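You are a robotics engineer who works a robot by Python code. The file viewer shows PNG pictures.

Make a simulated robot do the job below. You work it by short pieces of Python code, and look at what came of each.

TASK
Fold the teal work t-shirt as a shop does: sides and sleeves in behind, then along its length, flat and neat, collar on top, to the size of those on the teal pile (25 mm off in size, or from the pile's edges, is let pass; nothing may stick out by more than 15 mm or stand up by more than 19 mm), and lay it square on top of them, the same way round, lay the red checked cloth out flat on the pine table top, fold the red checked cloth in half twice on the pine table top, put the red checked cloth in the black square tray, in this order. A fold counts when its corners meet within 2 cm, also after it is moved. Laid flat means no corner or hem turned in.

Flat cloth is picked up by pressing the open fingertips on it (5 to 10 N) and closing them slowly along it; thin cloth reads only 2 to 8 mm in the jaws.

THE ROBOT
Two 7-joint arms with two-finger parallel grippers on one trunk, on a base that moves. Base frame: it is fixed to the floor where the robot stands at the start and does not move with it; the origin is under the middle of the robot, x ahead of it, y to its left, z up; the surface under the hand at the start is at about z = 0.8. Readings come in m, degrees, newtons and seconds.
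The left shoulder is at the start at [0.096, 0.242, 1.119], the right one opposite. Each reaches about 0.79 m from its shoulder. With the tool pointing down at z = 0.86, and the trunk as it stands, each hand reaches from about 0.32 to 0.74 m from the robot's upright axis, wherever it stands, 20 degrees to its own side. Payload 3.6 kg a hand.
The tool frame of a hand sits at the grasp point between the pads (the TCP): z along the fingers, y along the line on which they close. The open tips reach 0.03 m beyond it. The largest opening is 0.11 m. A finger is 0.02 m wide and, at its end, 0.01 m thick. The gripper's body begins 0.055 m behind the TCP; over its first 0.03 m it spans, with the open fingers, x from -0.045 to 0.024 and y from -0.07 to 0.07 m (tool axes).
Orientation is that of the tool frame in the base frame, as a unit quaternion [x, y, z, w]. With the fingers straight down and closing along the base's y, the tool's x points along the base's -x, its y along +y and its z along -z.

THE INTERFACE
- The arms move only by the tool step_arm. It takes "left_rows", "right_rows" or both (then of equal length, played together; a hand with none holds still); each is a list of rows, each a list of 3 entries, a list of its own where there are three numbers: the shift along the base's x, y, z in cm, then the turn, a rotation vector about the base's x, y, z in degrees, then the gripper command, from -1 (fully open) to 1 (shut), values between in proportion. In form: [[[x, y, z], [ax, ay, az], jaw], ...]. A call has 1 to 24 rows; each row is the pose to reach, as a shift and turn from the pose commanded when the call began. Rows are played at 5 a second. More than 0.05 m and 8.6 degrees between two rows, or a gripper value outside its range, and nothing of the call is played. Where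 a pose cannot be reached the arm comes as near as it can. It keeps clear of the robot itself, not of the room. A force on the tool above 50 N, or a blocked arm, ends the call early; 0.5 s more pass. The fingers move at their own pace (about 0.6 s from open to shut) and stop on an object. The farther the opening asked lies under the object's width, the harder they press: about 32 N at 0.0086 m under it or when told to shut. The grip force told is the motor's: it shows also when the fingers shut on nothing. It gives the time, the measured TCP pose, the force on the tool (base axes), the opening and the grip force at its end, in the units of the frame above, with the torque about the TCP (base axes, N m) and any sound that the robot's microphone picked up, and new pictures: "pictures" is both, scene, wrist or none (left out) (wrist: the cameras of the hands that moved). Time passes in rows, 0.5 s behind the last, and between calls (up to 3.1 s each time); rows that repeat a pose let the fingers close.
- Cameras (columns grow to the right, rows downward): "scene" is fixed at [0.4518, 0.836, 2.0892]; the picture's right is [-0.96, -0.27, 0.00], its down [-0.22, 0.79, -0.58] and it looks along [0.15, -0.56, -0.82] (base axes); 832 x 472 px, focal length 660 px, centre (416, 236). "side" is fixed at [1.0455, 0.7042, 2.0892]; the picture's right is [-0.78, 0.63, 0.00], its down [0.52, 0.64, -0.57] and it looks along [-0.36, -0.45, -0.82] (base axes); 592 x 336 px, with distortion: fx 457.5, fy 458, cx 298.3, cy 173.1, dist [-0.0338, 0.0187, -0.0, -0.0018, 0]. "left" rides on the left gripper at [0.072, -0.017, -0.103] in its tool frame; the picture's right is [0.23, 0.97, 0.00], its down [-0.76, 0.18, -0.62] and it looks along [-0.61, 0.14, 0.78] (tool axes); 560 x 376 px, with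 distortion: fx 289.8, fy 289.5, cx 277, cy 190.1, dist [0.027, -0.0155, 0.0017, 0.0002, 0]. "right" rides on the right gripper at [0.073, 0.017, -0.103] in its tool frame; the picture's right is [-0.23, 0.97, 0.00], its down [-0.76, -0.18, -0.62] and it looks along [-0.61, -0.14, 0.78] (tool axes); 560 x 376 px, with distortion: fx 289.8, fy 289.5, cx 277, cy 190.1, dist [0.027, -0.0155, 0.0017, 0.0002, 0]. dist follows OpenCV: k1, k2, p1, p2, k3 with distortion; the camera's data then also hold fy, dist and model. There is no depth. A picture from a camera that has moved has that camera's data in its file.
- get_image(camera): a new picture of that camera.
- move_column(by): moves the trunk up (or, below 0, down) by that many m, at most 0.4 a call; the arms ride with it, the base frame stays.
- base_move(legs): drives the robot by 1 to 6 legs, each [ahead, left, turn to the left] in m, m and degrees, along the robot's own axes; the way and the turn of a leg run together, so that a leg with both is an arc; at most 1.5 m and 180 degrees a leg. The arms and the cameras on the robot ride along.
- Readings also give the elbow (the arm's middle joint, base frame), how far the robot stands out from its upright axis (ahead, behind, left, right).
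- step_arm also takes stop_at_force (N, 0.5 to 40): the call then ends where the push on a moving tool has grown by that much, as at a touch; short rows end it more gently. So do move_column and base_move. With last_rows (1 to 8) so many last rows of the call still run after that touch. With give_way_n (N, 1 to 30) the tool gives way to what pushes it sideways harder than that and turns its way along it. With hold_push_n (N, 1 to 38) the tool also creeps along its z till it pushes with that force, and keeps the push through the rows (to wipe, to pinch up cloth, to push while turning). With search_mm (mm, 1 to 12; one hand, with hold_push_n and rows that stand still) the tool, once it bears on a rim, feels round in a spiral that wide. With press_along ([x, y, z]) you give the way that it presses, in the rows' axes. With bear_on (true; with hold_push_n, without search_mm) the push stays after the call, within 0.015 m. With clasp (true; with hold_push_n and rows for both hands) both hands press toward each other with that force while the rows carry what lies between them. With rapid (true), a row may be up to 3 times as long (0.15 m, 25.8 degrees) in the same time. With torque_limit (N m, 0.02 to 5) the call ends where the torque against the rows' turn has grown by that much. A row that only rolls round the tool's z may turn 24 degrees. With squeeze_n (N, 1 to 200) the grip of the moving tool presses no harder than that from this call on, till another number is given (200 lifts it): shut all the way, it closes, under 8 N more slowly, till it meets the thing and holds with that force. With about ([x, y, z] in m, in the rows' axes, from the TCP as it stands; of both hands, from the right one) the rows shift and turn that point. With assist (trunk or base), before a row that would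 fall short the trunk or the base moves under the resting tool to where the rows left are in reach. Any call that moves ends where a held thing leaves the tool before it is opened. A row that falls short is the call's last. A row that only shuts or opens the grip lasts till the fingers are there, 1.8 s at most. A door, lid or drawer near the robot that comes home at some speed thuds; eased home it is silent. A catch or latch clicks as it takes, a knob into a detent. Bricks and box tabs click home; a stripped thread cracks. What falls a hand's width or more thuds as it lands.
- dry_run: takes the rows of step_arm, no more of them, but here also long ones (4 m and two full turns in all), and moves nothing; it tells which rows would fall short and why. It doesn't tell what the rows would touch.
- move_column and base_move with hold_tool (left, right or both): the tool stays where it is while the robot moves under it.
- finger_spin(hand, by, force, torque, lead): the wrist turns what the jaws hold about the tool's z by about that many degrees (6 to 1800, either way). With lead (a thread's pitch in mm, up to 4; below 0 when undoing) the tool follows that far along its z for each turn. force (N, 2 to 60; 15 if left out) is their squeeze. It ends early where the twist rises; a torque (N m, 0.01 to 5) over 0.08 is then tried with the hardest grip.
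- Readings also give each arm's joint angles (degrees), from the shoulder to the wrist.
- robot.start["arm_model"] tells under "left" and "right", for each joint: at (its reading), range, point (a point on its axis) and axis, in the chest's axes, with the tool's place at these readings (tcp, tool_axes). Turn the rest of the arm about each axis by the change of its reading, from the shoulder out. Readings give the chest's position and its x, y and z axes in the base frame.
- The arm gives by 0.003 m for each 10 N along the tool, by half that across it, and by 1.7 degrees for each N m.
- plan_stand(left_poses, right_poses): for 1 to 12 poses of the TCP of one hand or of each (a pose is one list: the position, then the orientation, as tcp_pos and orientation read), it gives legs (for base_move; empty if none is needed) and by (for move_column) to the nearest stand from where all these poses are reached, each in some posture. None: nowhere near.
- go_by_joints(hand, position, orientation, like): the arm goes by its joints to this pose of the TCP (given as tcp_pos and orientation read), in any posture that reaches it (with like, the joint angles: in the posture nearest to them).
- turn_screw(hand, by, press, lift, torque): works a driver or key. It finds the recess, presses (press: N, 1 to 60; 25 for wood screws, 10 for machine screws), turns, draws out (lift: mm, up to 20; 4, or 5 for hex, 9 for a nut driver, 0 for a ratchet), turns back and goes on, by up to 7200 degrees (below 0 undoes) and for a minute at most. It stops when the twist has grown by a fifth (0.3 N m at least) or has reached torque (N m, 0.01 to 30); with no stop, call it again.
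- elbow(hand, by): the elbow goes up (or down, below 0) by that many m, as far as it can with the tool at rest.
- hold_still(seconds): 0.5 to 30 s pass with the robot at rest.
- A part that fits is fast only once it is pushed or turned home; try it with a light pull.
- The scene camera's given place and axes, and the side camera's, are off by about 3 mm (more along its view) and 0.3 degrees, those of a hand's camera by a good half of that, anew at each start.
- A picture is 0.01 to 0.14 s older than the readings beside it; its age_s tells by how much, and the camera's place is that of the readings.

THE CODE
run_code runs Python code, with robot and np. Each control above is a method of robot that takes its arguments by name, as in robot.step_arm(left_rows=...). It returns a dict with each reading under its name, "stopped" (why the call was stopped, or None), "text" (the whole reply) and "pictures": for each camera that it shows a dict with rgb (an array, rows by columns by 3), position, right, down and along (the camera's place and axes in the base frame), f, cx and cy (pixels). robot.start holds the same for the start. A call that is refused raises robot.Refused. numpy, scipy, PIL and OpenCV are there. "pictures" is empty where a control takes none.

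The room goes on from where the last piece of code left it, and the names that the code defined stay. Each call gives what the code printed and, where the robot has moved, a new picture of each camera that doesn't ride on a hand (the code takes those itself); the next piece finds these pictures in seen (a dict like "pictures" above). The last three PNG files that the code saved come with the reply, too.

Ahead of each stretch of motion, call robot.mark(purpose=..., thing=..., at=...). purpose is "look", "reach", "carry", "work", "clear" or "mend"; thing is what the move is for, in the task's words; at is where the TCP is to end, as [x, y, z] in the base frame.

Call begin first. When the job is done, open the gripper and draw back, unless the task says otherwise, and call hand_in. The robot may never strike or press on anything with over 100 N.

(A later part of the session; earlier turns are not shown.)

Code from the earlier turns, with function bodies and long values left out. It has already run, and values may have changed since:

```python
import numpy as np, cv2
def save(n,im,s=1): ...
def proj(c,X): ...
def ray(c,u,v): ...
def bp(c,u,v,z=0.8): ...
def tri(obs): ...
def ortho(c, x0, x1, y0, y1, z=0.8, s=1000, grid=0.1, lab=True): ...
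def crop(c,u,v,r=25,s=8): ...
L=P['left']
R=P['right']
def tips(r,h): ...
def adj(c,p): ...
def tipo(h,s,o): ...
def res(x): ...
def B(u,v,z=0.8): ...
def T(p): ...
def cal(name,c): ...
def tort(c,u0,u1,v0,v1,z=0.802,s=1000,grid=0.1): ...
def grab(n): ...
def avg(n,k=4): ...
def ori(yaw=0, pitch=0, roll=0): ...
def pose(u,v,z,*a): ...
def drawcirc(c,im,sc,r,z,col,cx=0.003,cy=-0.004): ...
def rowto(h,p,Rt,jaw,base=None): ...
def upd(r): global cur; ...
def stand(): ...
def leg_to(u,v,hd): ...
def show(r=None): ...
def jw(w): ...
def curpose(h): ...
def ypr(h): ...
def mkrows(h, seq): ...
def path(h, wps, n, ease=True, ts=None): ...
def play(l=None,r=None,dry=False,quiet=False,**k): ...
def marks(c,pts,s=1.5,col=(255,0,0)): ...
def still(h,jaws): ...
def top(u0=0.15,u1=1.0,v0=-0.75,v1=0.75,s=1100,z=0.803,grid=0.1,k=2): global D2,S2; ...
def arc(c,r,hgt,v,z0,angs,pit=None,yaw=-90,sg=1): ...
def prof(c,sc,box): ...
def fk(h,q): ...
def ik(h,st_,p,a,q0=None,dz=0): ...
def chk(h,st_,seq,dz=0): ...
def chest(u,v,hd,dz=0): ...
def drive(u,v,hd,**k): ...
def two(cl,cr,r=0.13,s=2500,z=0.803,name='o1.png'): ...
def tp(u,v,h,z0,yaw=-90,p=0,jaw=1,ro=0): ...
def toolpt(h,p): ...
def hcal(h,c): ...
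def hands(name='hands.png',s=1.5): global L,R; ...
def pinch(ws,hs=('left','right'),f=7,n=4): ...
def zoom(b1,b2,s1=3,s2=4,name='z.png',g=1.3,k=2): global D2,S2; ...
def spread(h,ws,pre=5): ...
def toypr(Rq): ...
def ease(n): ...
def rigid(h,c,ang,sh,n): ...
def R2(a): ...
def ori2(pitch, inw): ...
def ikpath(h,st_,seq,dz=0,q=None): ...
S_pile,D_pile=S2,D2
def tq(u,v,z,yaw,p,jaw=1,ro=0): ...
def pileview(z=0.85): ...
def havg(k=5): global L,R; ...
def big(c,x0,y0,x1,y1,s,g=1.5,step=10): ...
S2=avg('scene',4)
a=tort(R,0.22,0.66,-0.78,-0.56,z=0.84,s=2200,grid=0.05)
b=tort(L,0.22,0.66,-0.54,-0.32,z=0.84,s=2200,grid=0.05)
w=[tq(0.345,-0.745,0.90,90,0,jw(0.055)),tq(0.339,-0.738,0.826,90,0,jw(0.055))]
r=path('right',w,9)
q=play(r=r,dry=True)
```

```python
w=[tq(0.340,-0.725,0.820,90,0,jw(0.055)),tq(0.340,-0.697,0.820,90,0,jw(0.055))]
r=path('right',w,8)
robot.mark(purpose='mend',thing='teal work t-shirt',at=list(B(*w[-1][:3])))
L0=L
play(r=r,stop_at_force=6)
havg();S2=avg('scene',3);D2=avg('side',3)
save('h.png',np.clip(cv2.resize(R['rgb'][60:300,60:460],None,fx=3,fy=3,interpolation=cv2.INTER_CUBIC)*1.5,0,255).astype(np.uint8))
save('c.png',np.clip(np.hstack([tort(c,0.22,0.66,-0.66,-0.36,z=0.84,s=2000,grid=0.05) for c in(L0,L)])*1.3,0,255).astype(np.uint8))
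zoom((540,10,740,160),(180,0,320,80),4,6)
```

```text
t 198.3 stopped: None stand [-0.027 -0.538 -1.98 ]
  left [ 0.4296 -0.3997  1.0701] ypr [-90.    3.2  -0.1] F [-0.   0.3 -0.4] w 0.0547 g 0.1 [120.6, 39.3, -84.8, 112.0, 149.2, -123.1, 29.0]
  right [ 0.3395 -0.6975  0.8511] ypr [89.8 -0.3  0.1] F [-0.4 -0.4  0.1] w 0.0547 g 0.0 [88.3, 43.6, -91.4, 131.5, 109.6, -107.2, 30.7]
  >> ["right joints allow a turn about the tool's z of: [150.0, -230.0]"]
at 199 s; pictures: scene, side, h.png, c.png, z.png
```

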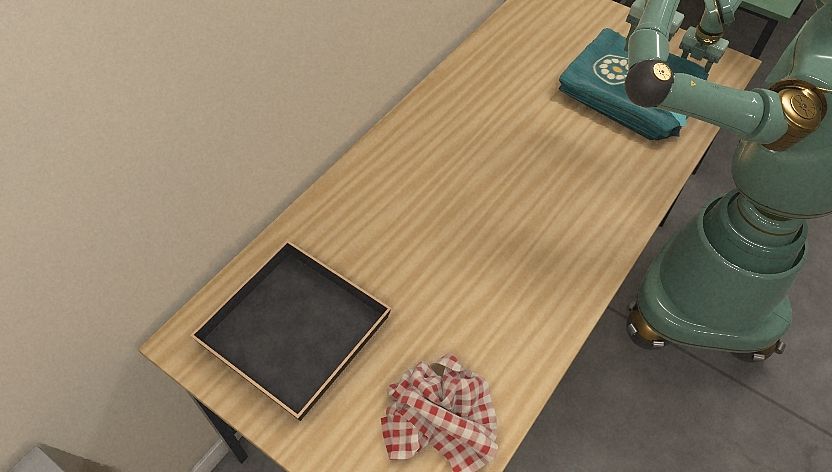

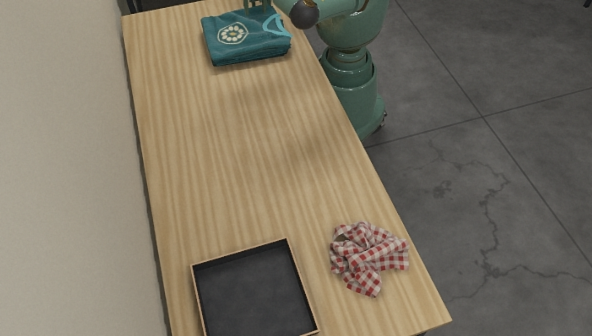

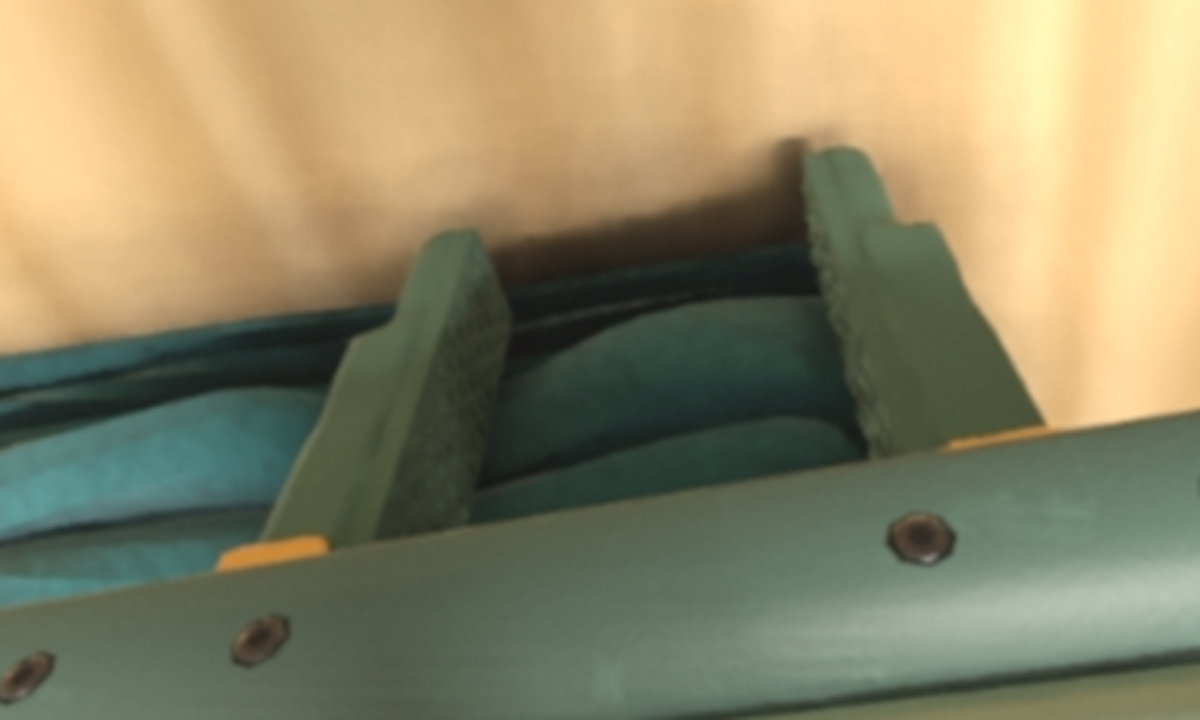

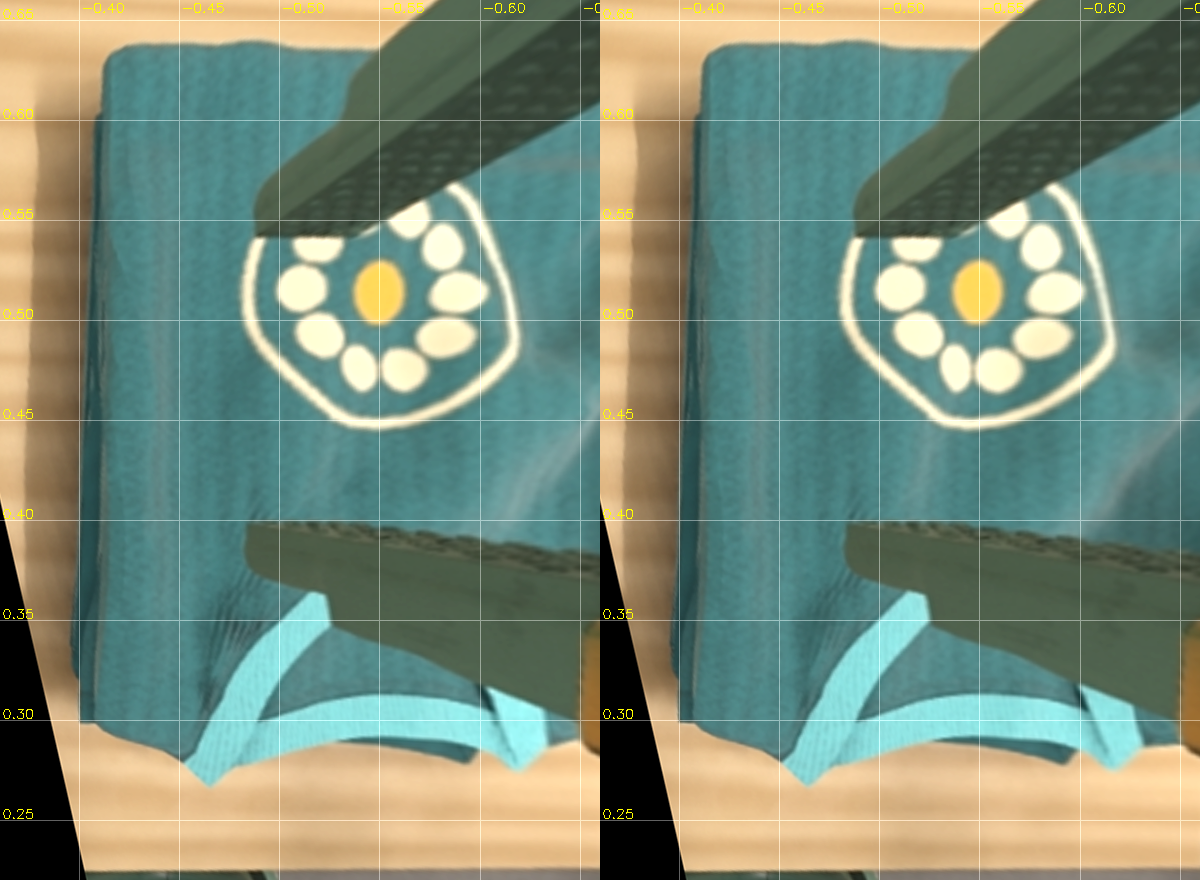

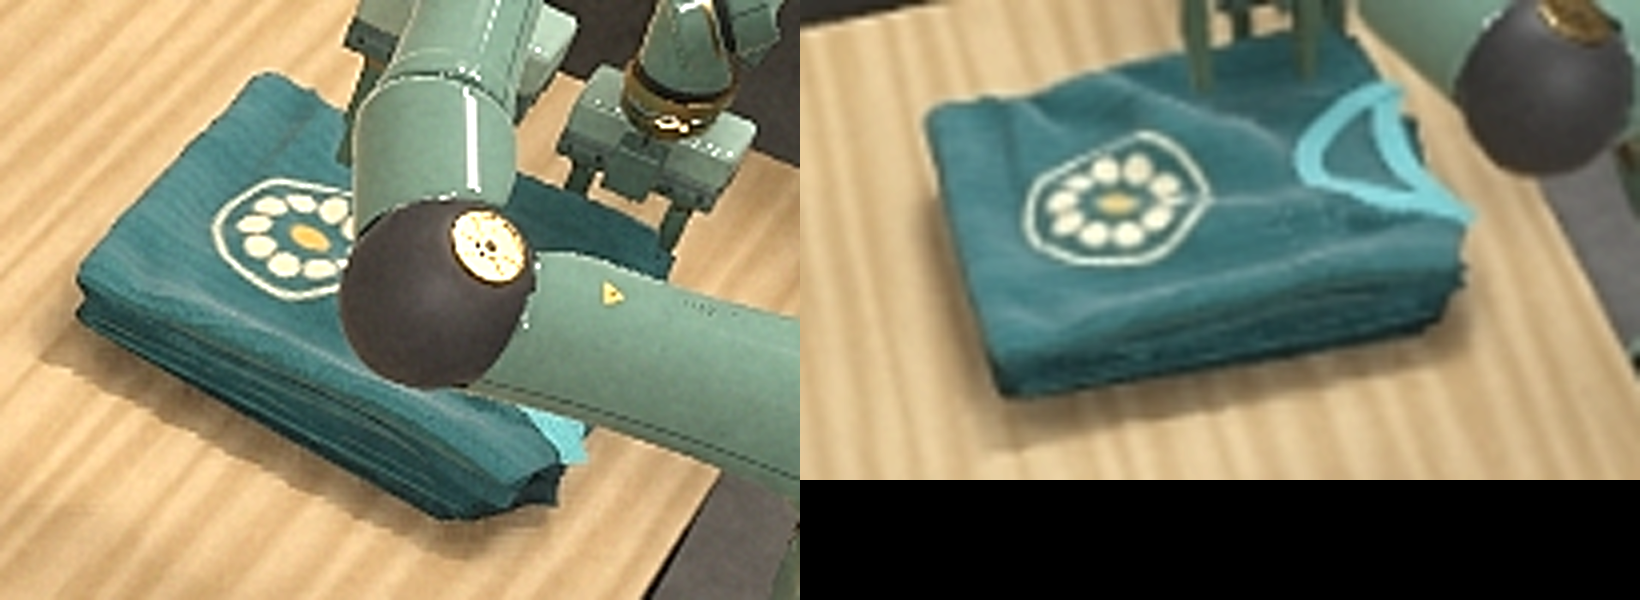

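```python
R1=R
save('c.png',np.clip(np.hstack([tort(R,0.24,0.56,-0.75,-0.62,z=z,s=3000,grid=0.02) for z in(0.825,0.84)])*1.6,0,255).astype(np.uint8))
save('h.png',np.clip(cv2.resize(R['rgb'],None,fx=2.5,fy=2.5,interpolation=cv2.INTER_CUBIC)*1.5,0,255).astype(np.uint8))
```

```text
at 199 s; pictures: c.png, h.png
```

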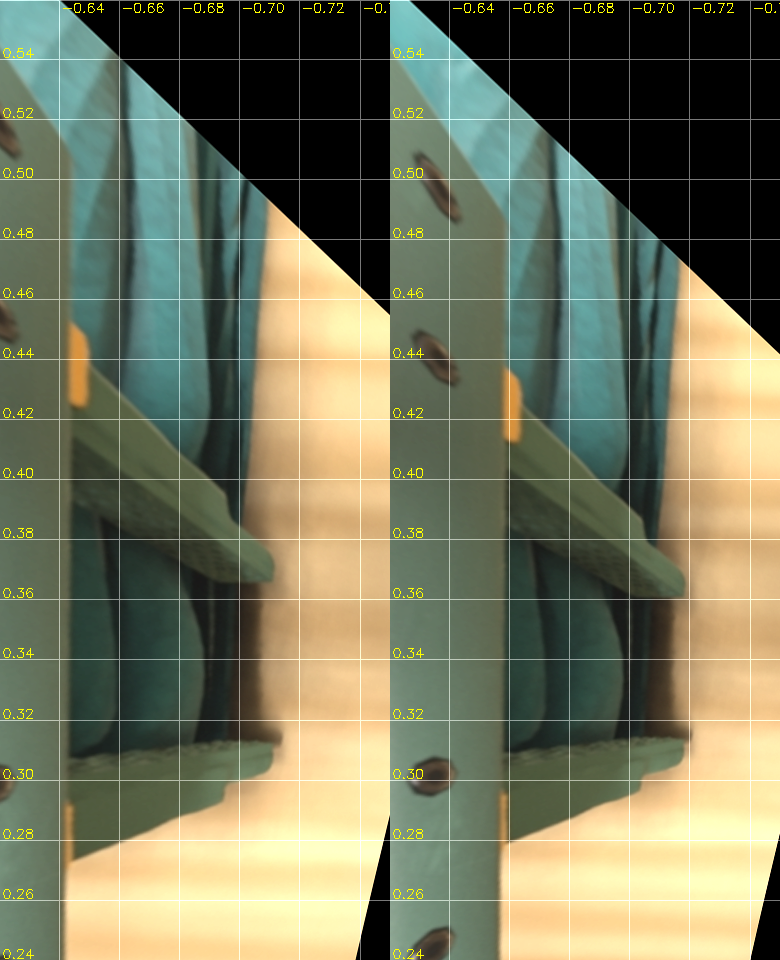

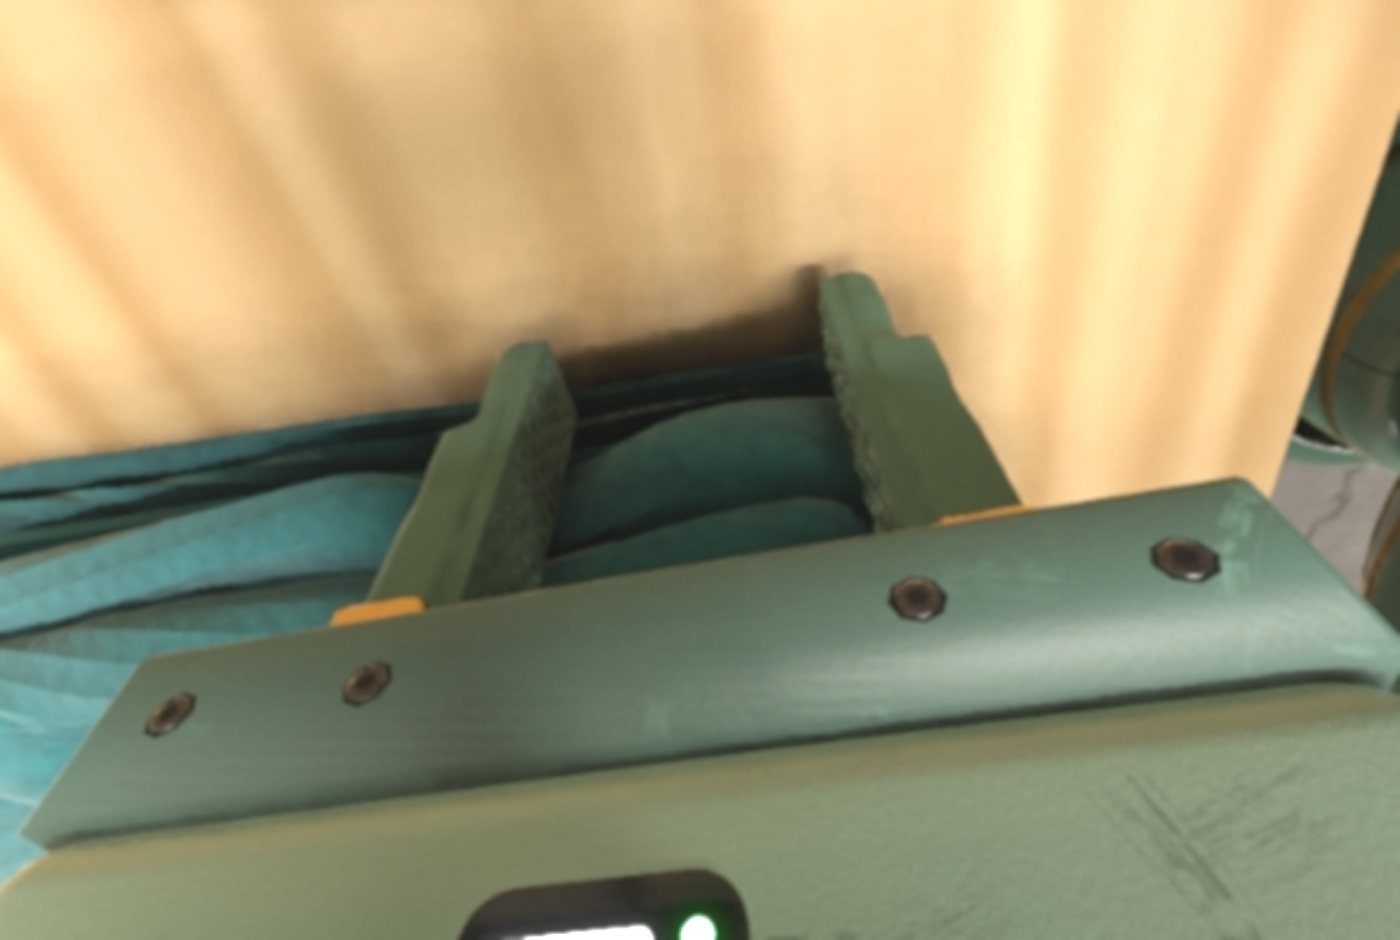

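```python
w=[tq(0.340,-0.693,0.826,90,0,jw(0.055)),tq(0.345,-0.725,0.84,90,0,jw(0.055)),tq(0.37,-0.705,0.96,90,0,jw(0.07))]
r=path('right',w,9,ts=[0.2,0.5,1])
q=play(r=r,dry=True)
if 'every row' in q['text']:
    robot.mark(purpose='mend',thing='teal work t-shirt',at=list(B(*w[-1][:3])))
    play(r=r)
    havg()
    save('h.png',np.clip(cv2.resize(R['rgb'][0:250],None,fx=3,fy=3,interpolation=cv2.INTER_CUBIC)*1.4,0,255).astype(np.uint8))
    save('c.png',np.clip(tort(R,0.24,0.64,-0.76,-0.56,z=0.837,s=2600,grid=0.02)*1.3,0,255).astype(np.uint8))
    zoom((540,10,740,160),(180,0,320,80),4,6)
```

```text
every row is in reach
t 201.6 stopped: None stand [-0.027 -0.538 -1.98 ]
  left [ 0.4296 -0.3998  1.0701] ypr [-90.1   3.2  -0.1] F [-0.1 -0.1  0.2] w 0.0547 g 0.1 [120.6, 39.3, -84.8, 112.0, 149.2, -123.1, 29.0]
  right [ 0.3698 -0.7048  0.9893] ypr [89.9  0.3 -0. ] F [-0.5  0.1  0.3] w 0.0704 g 0.1 [111.3, 43.9, -87.0, 126.6, 138.2, -114.5, 29.4]
  >> ["right joints allow a turn about the tool's z of: [190.0, -240.0]"]
at 202 s; pictures: scene, side, h.png, c.png, z.png
```

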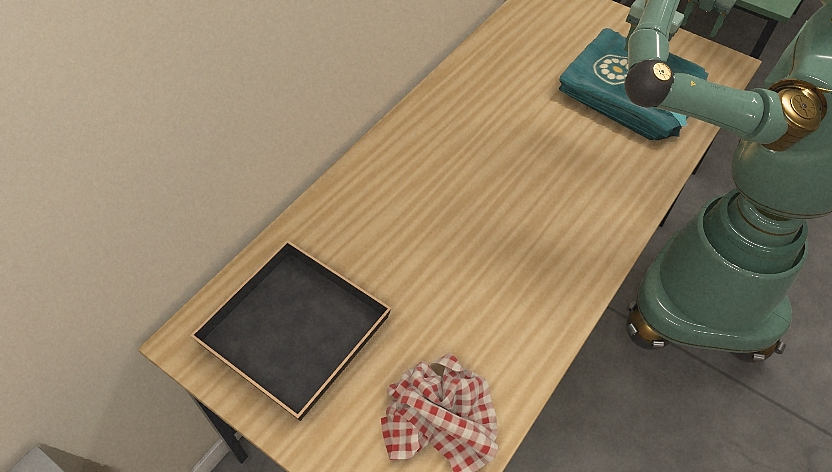

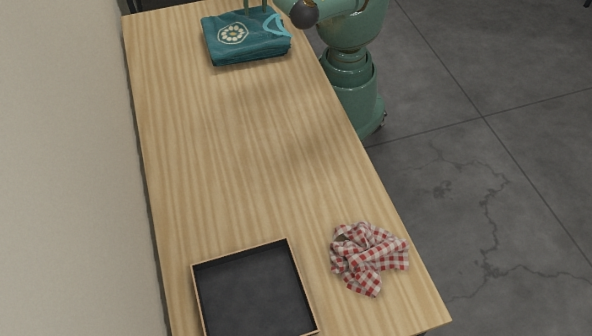

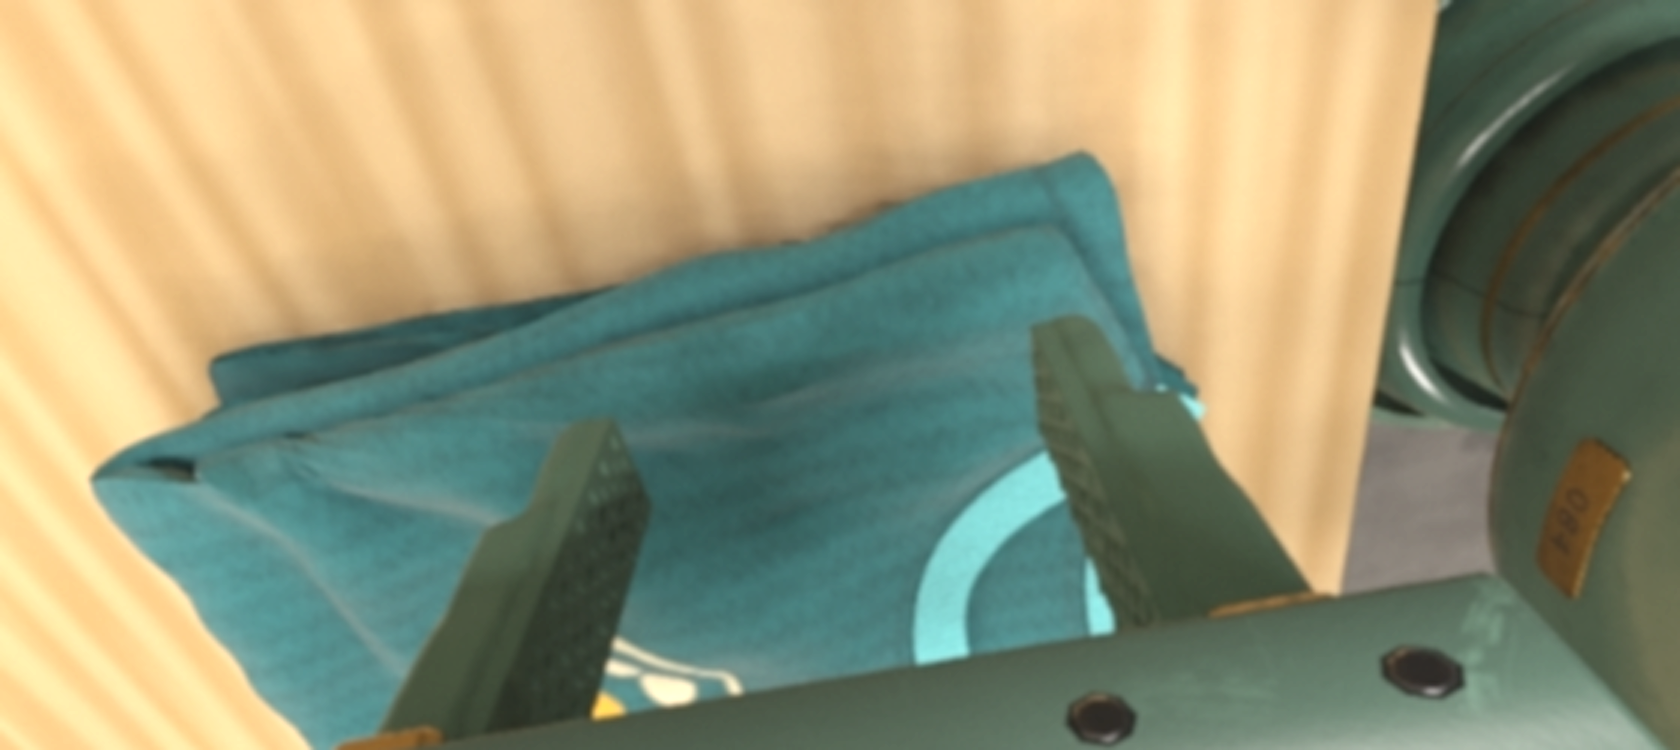

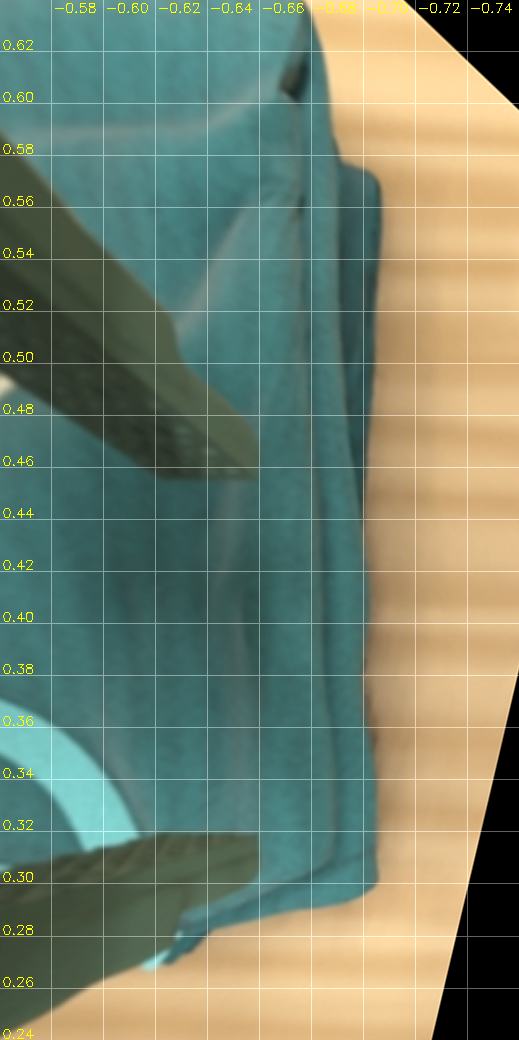

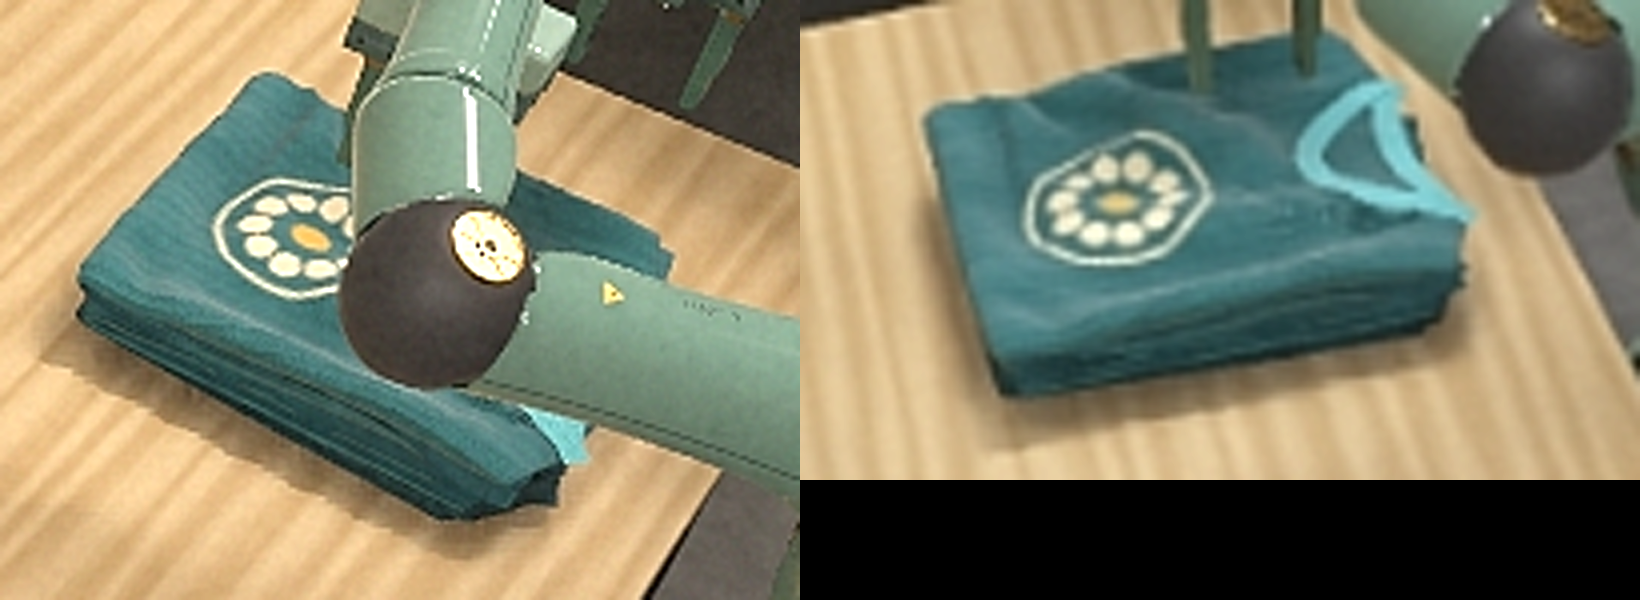

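```python
def gray(im):
    return im.astype(np.float32).mean(2)
def sweep(c1,c2,u,v,r=0.02,zs=np.arange(0.80,0.90,0.002),s=1000):
    best=[]
    for z in zs:
        a=gray(tort(c1,u-r,u+r,v-r,v+r,z=z,s=s,grid=None));b=gray(tort(c2,u-r,u+r,v-r,v+r,z=z,s=s,grid=None))
        a=cv2.GaussianBlur(a,(0,0),1.5);b=cv2.GaussianBlur(b,(0,0),1.5)
        a=a-a.mean();b=b-b.mean();best.append((a*b).sum()/np.sqrt((a*a).sum()*(b*b).sum()+1e-9))
    i=int(np.argmax(best));return round(zs[i],3),round(float(best[i]),2)
for nm,(u,v) in dict(logo=(0.51,-0.55),logoL=(0.51,-0.49),logoN=(0.45,-0.55),logoR=(0.49,-0.61),logoF=(0.565,-0.55),colV=(0.36,-0.545),colL=(0.32,-0.485),colLt=(0.28,-0.465),colB=(0.30,-0.54),colR=(0.32,-0.60),colRt=(0.28,-0.62)).items():
    print(nm,'L-D',sweep(L,D2,u,v),'L-S',sweep(L,S2,u,v),'S-D',sweep(S2,D2,u,v),'R-D',sweep(R,D2,u,v),'L-R',sweep(L,R,u,v))
```

```text
logo L-D (np.float64(0.872), 0.69) L-S (np.float64(0.872), 0.69) S-D (np.float64(0.86), 0.72) R-D (np.float64(0.894), 0.7) L-R (np.float64(0.898), 0.67)
logoL L-D (np.float64(0.874), 0.74) L-S (np.float64(0.812), 0.68) S-D (np.float64(0.804), 0.92) R-D (np.float64(0.834), 0.84) L-R (np.float64(0.892), 0.6)
logoN L-D (np.float64(0.878), 0.78) L-S (np.float64(0.878), 0.31) S-D (np.float64(0.876), 0.35) R-D (np.float64(0.852), 0.37) L-R (np.float64(0.846), 0.38)
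logoR L-D (np.float64(0.816), 0.73) L-S (np.float64(0.808), 0.36) S-D (np.float64(0.856), 0.45) R-D (np.float64(0.876), 0.45) L-R (np.float64(0.802), 0.2)
logoF L-D (np.float64(0.822), 0.45) L-S (np.float64(0.834), 0.54) S-D (np.float64(0.85), 0.81) R-D (np.float64(0.806), 0.24) L-R (np.float64(0.898), 0.14)
colV L-D (np.float64(0.848), 0.43) L-S (np.float64(0.81), 0.55) S-D (np.float64(0.834), 0.37) R-D (np.float64(0.898), 0.77) L-R (np.float64(0.898), 0.55)
colL L-D (np.float64(0.886), 0.93) L-S (np.float64(0.806), 0.38) S-D (np.float64(0.802), 0.89) R-D (np.float64(0.8), 0.84) L-R (np.float64(0.804), 0.61)
colLt L-D (np.float64(0.808), 0.71) L-S (np.float64(0.81), 0.67) S-D (np.float64(0.8), 0.89) R-D (np.float64(0.818), 0.68) L-R (np.float64(0.826), 0.63)
colB L-D (np.float64(0.804), 0.41) L-S (np.float64(0.8), 0.26) S-D (np.float64(0.89), 0.21) R-D (np.float64(0.866), 0.18) L-R (np.float64(0.85), 0.25)
colR L-D (np.float64(0.88), 0.78) L-S (np.float64(0.898), 0.5) S-D (np.float64(0.842), 0.5) R-D (np.float64(0.802), 0.61) L-R (np.float64(0.888), -0.16)
colRt L-D (np.float64(0.8), 0.52) L-S (np.float64(0.824), 0.46) S-D (np.float64(0.832), 0.28) R-D (np.float64(0.848), 0.51) L-R (np.float64(0.832), 0.42)
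at 202 s; pictures: none, as the robot has not moved
```

```python
def cen(c,X,r,test):
    p=proj(c,X);x0,y0=int(p[0])-r,int(p[1])-r
    im=c['rgb'][max(y0,0):y0+2*r+1,max(x0,0):x0+2*r+1].astype(float);m=test(im)
    if m.sum()==0: return None
    yy,xx=np.nonzero(m);return (c,max(x0,0)+xx.mean(),max(y0,0)+yy.mean())
yel=lambda im:(im[...,0]-im[...,2]>60)&(im[...,0]>120)
X=B(0.505,-0.55,0.85)
obs=[o for o in(cen(L,X,14,yel),cen(S2,X,6,yel),cen(D2,X,4,yel)) if o]
P,e=tri(obs);print(T(P),e)
a=[tort(c,0.22,0.66,-0.76,-0.34,z=0.85,s=1400,grid=0.05) for c in(D2,L,R)]
save('o1.png',np.clip(np.hstack(a)*1.3,0,255).astype(np.uint8))
save('a.png',big(D2,190,0,310,75,12,g=1.6))
save('b.png',big(S2,545,15,725,150,8,g=1.6))
```

```text
[ 0.50227217 -0.53157319  0.87018806] [array([-1.4,  1.5]), array([-1.3, -0.7]), array([0.8, 0.4])]
at 202 s; pictures: o1.png, a.png, b.png
```

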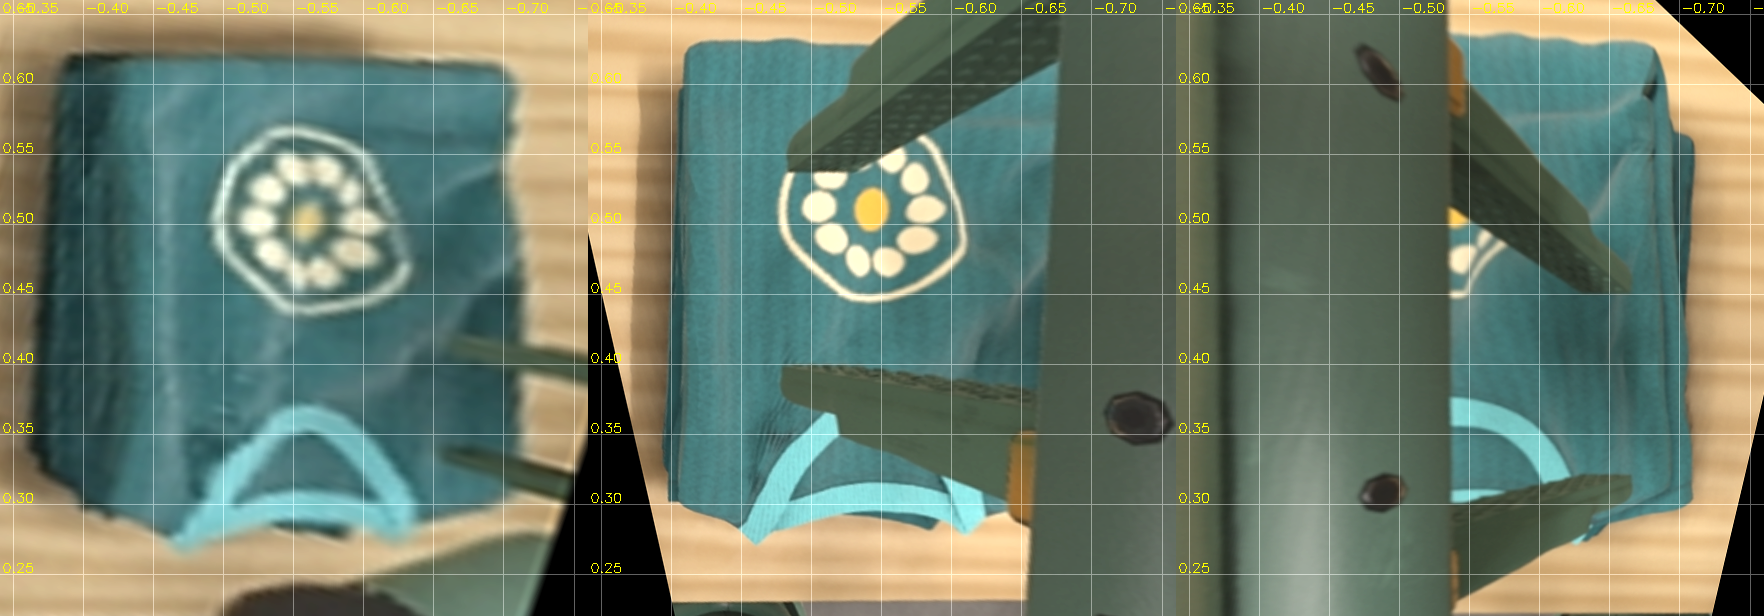

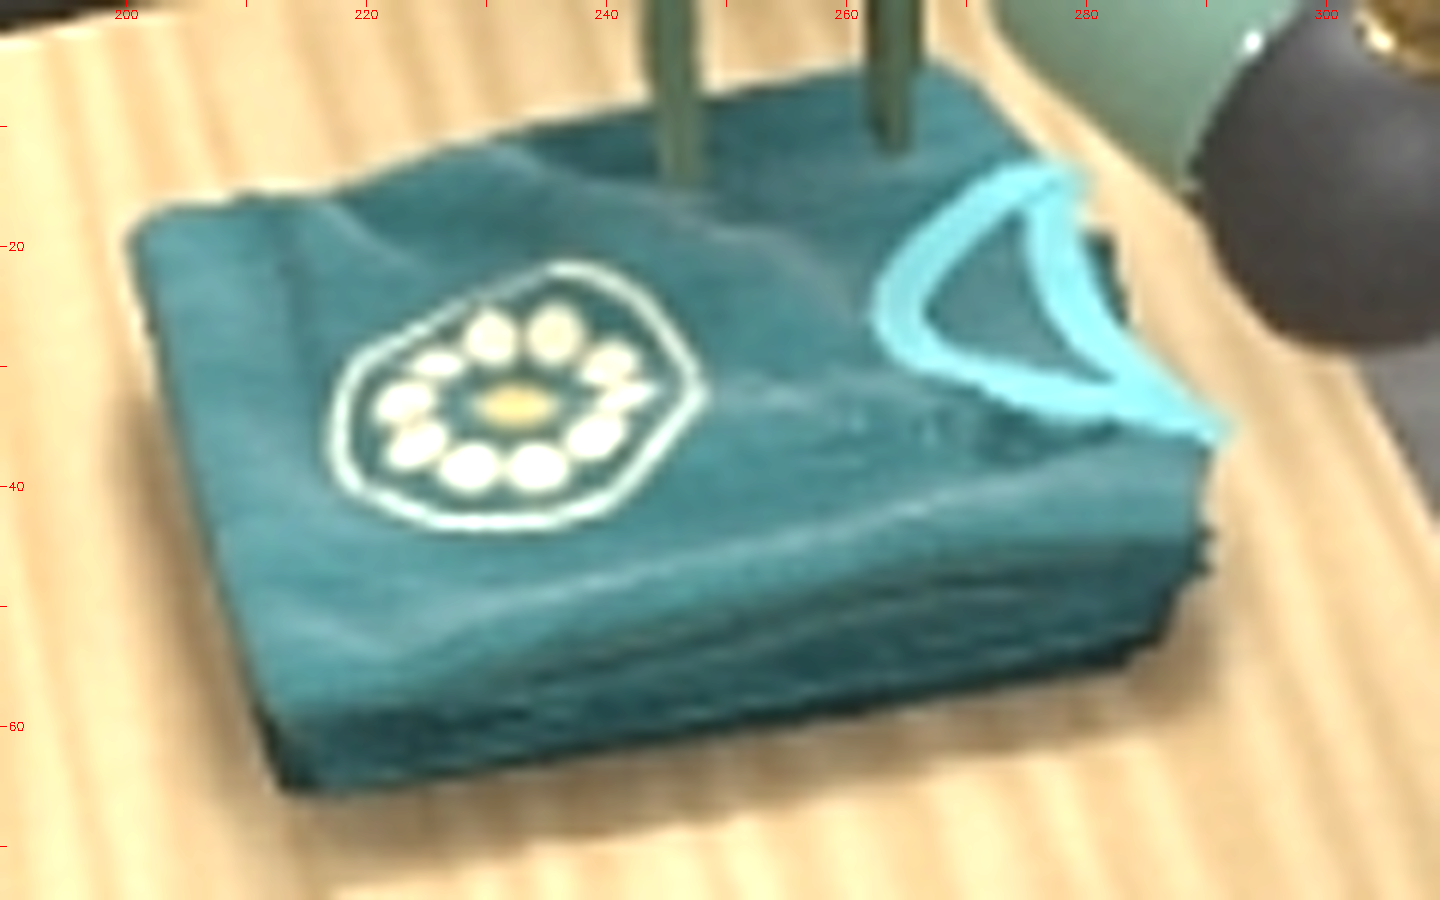

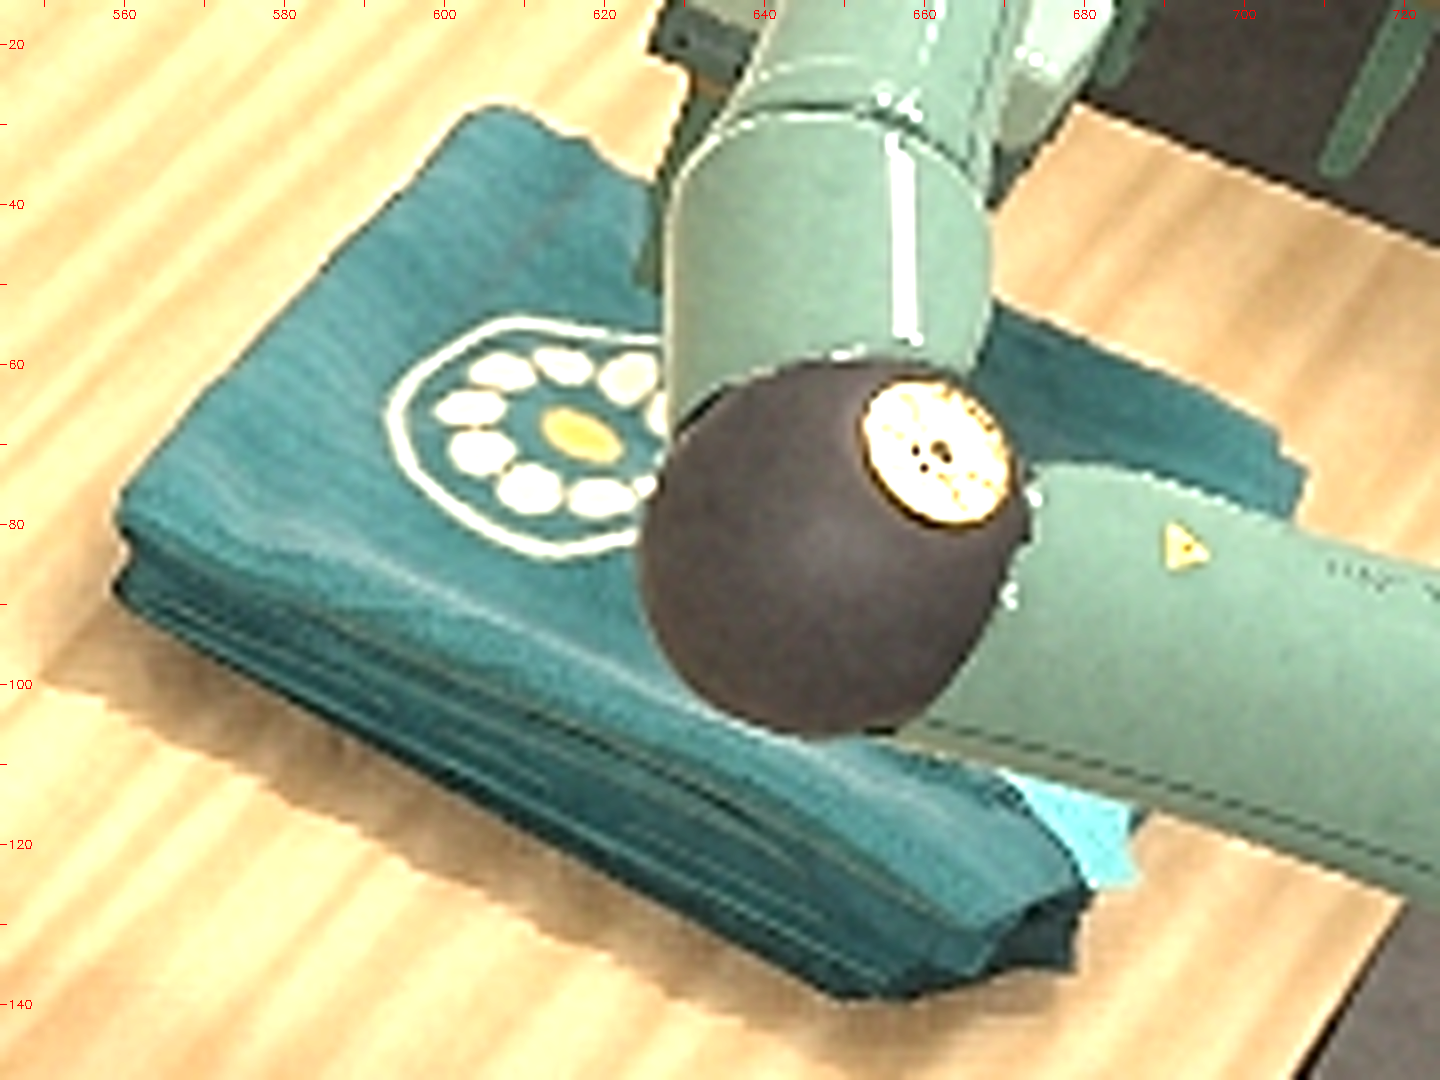

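```python
havg(10)
save('a.png',big(L,90,50,210,220,7,g=1.7))
save('b.png',big(R,300,30,440,200,7,g=1.7))
a=[tort(c,0.22,0.40,-0.74,-0.38,z=0.829,s=3000,grid=0.02) for c in(S_pile,D_pile,D2)]
save('c.png',np.clip(np.vstack(a)*1.4,0,255).astype(np.uint8))
```

```text
at 202 s; pictures: a.png, b.png, c.png
```

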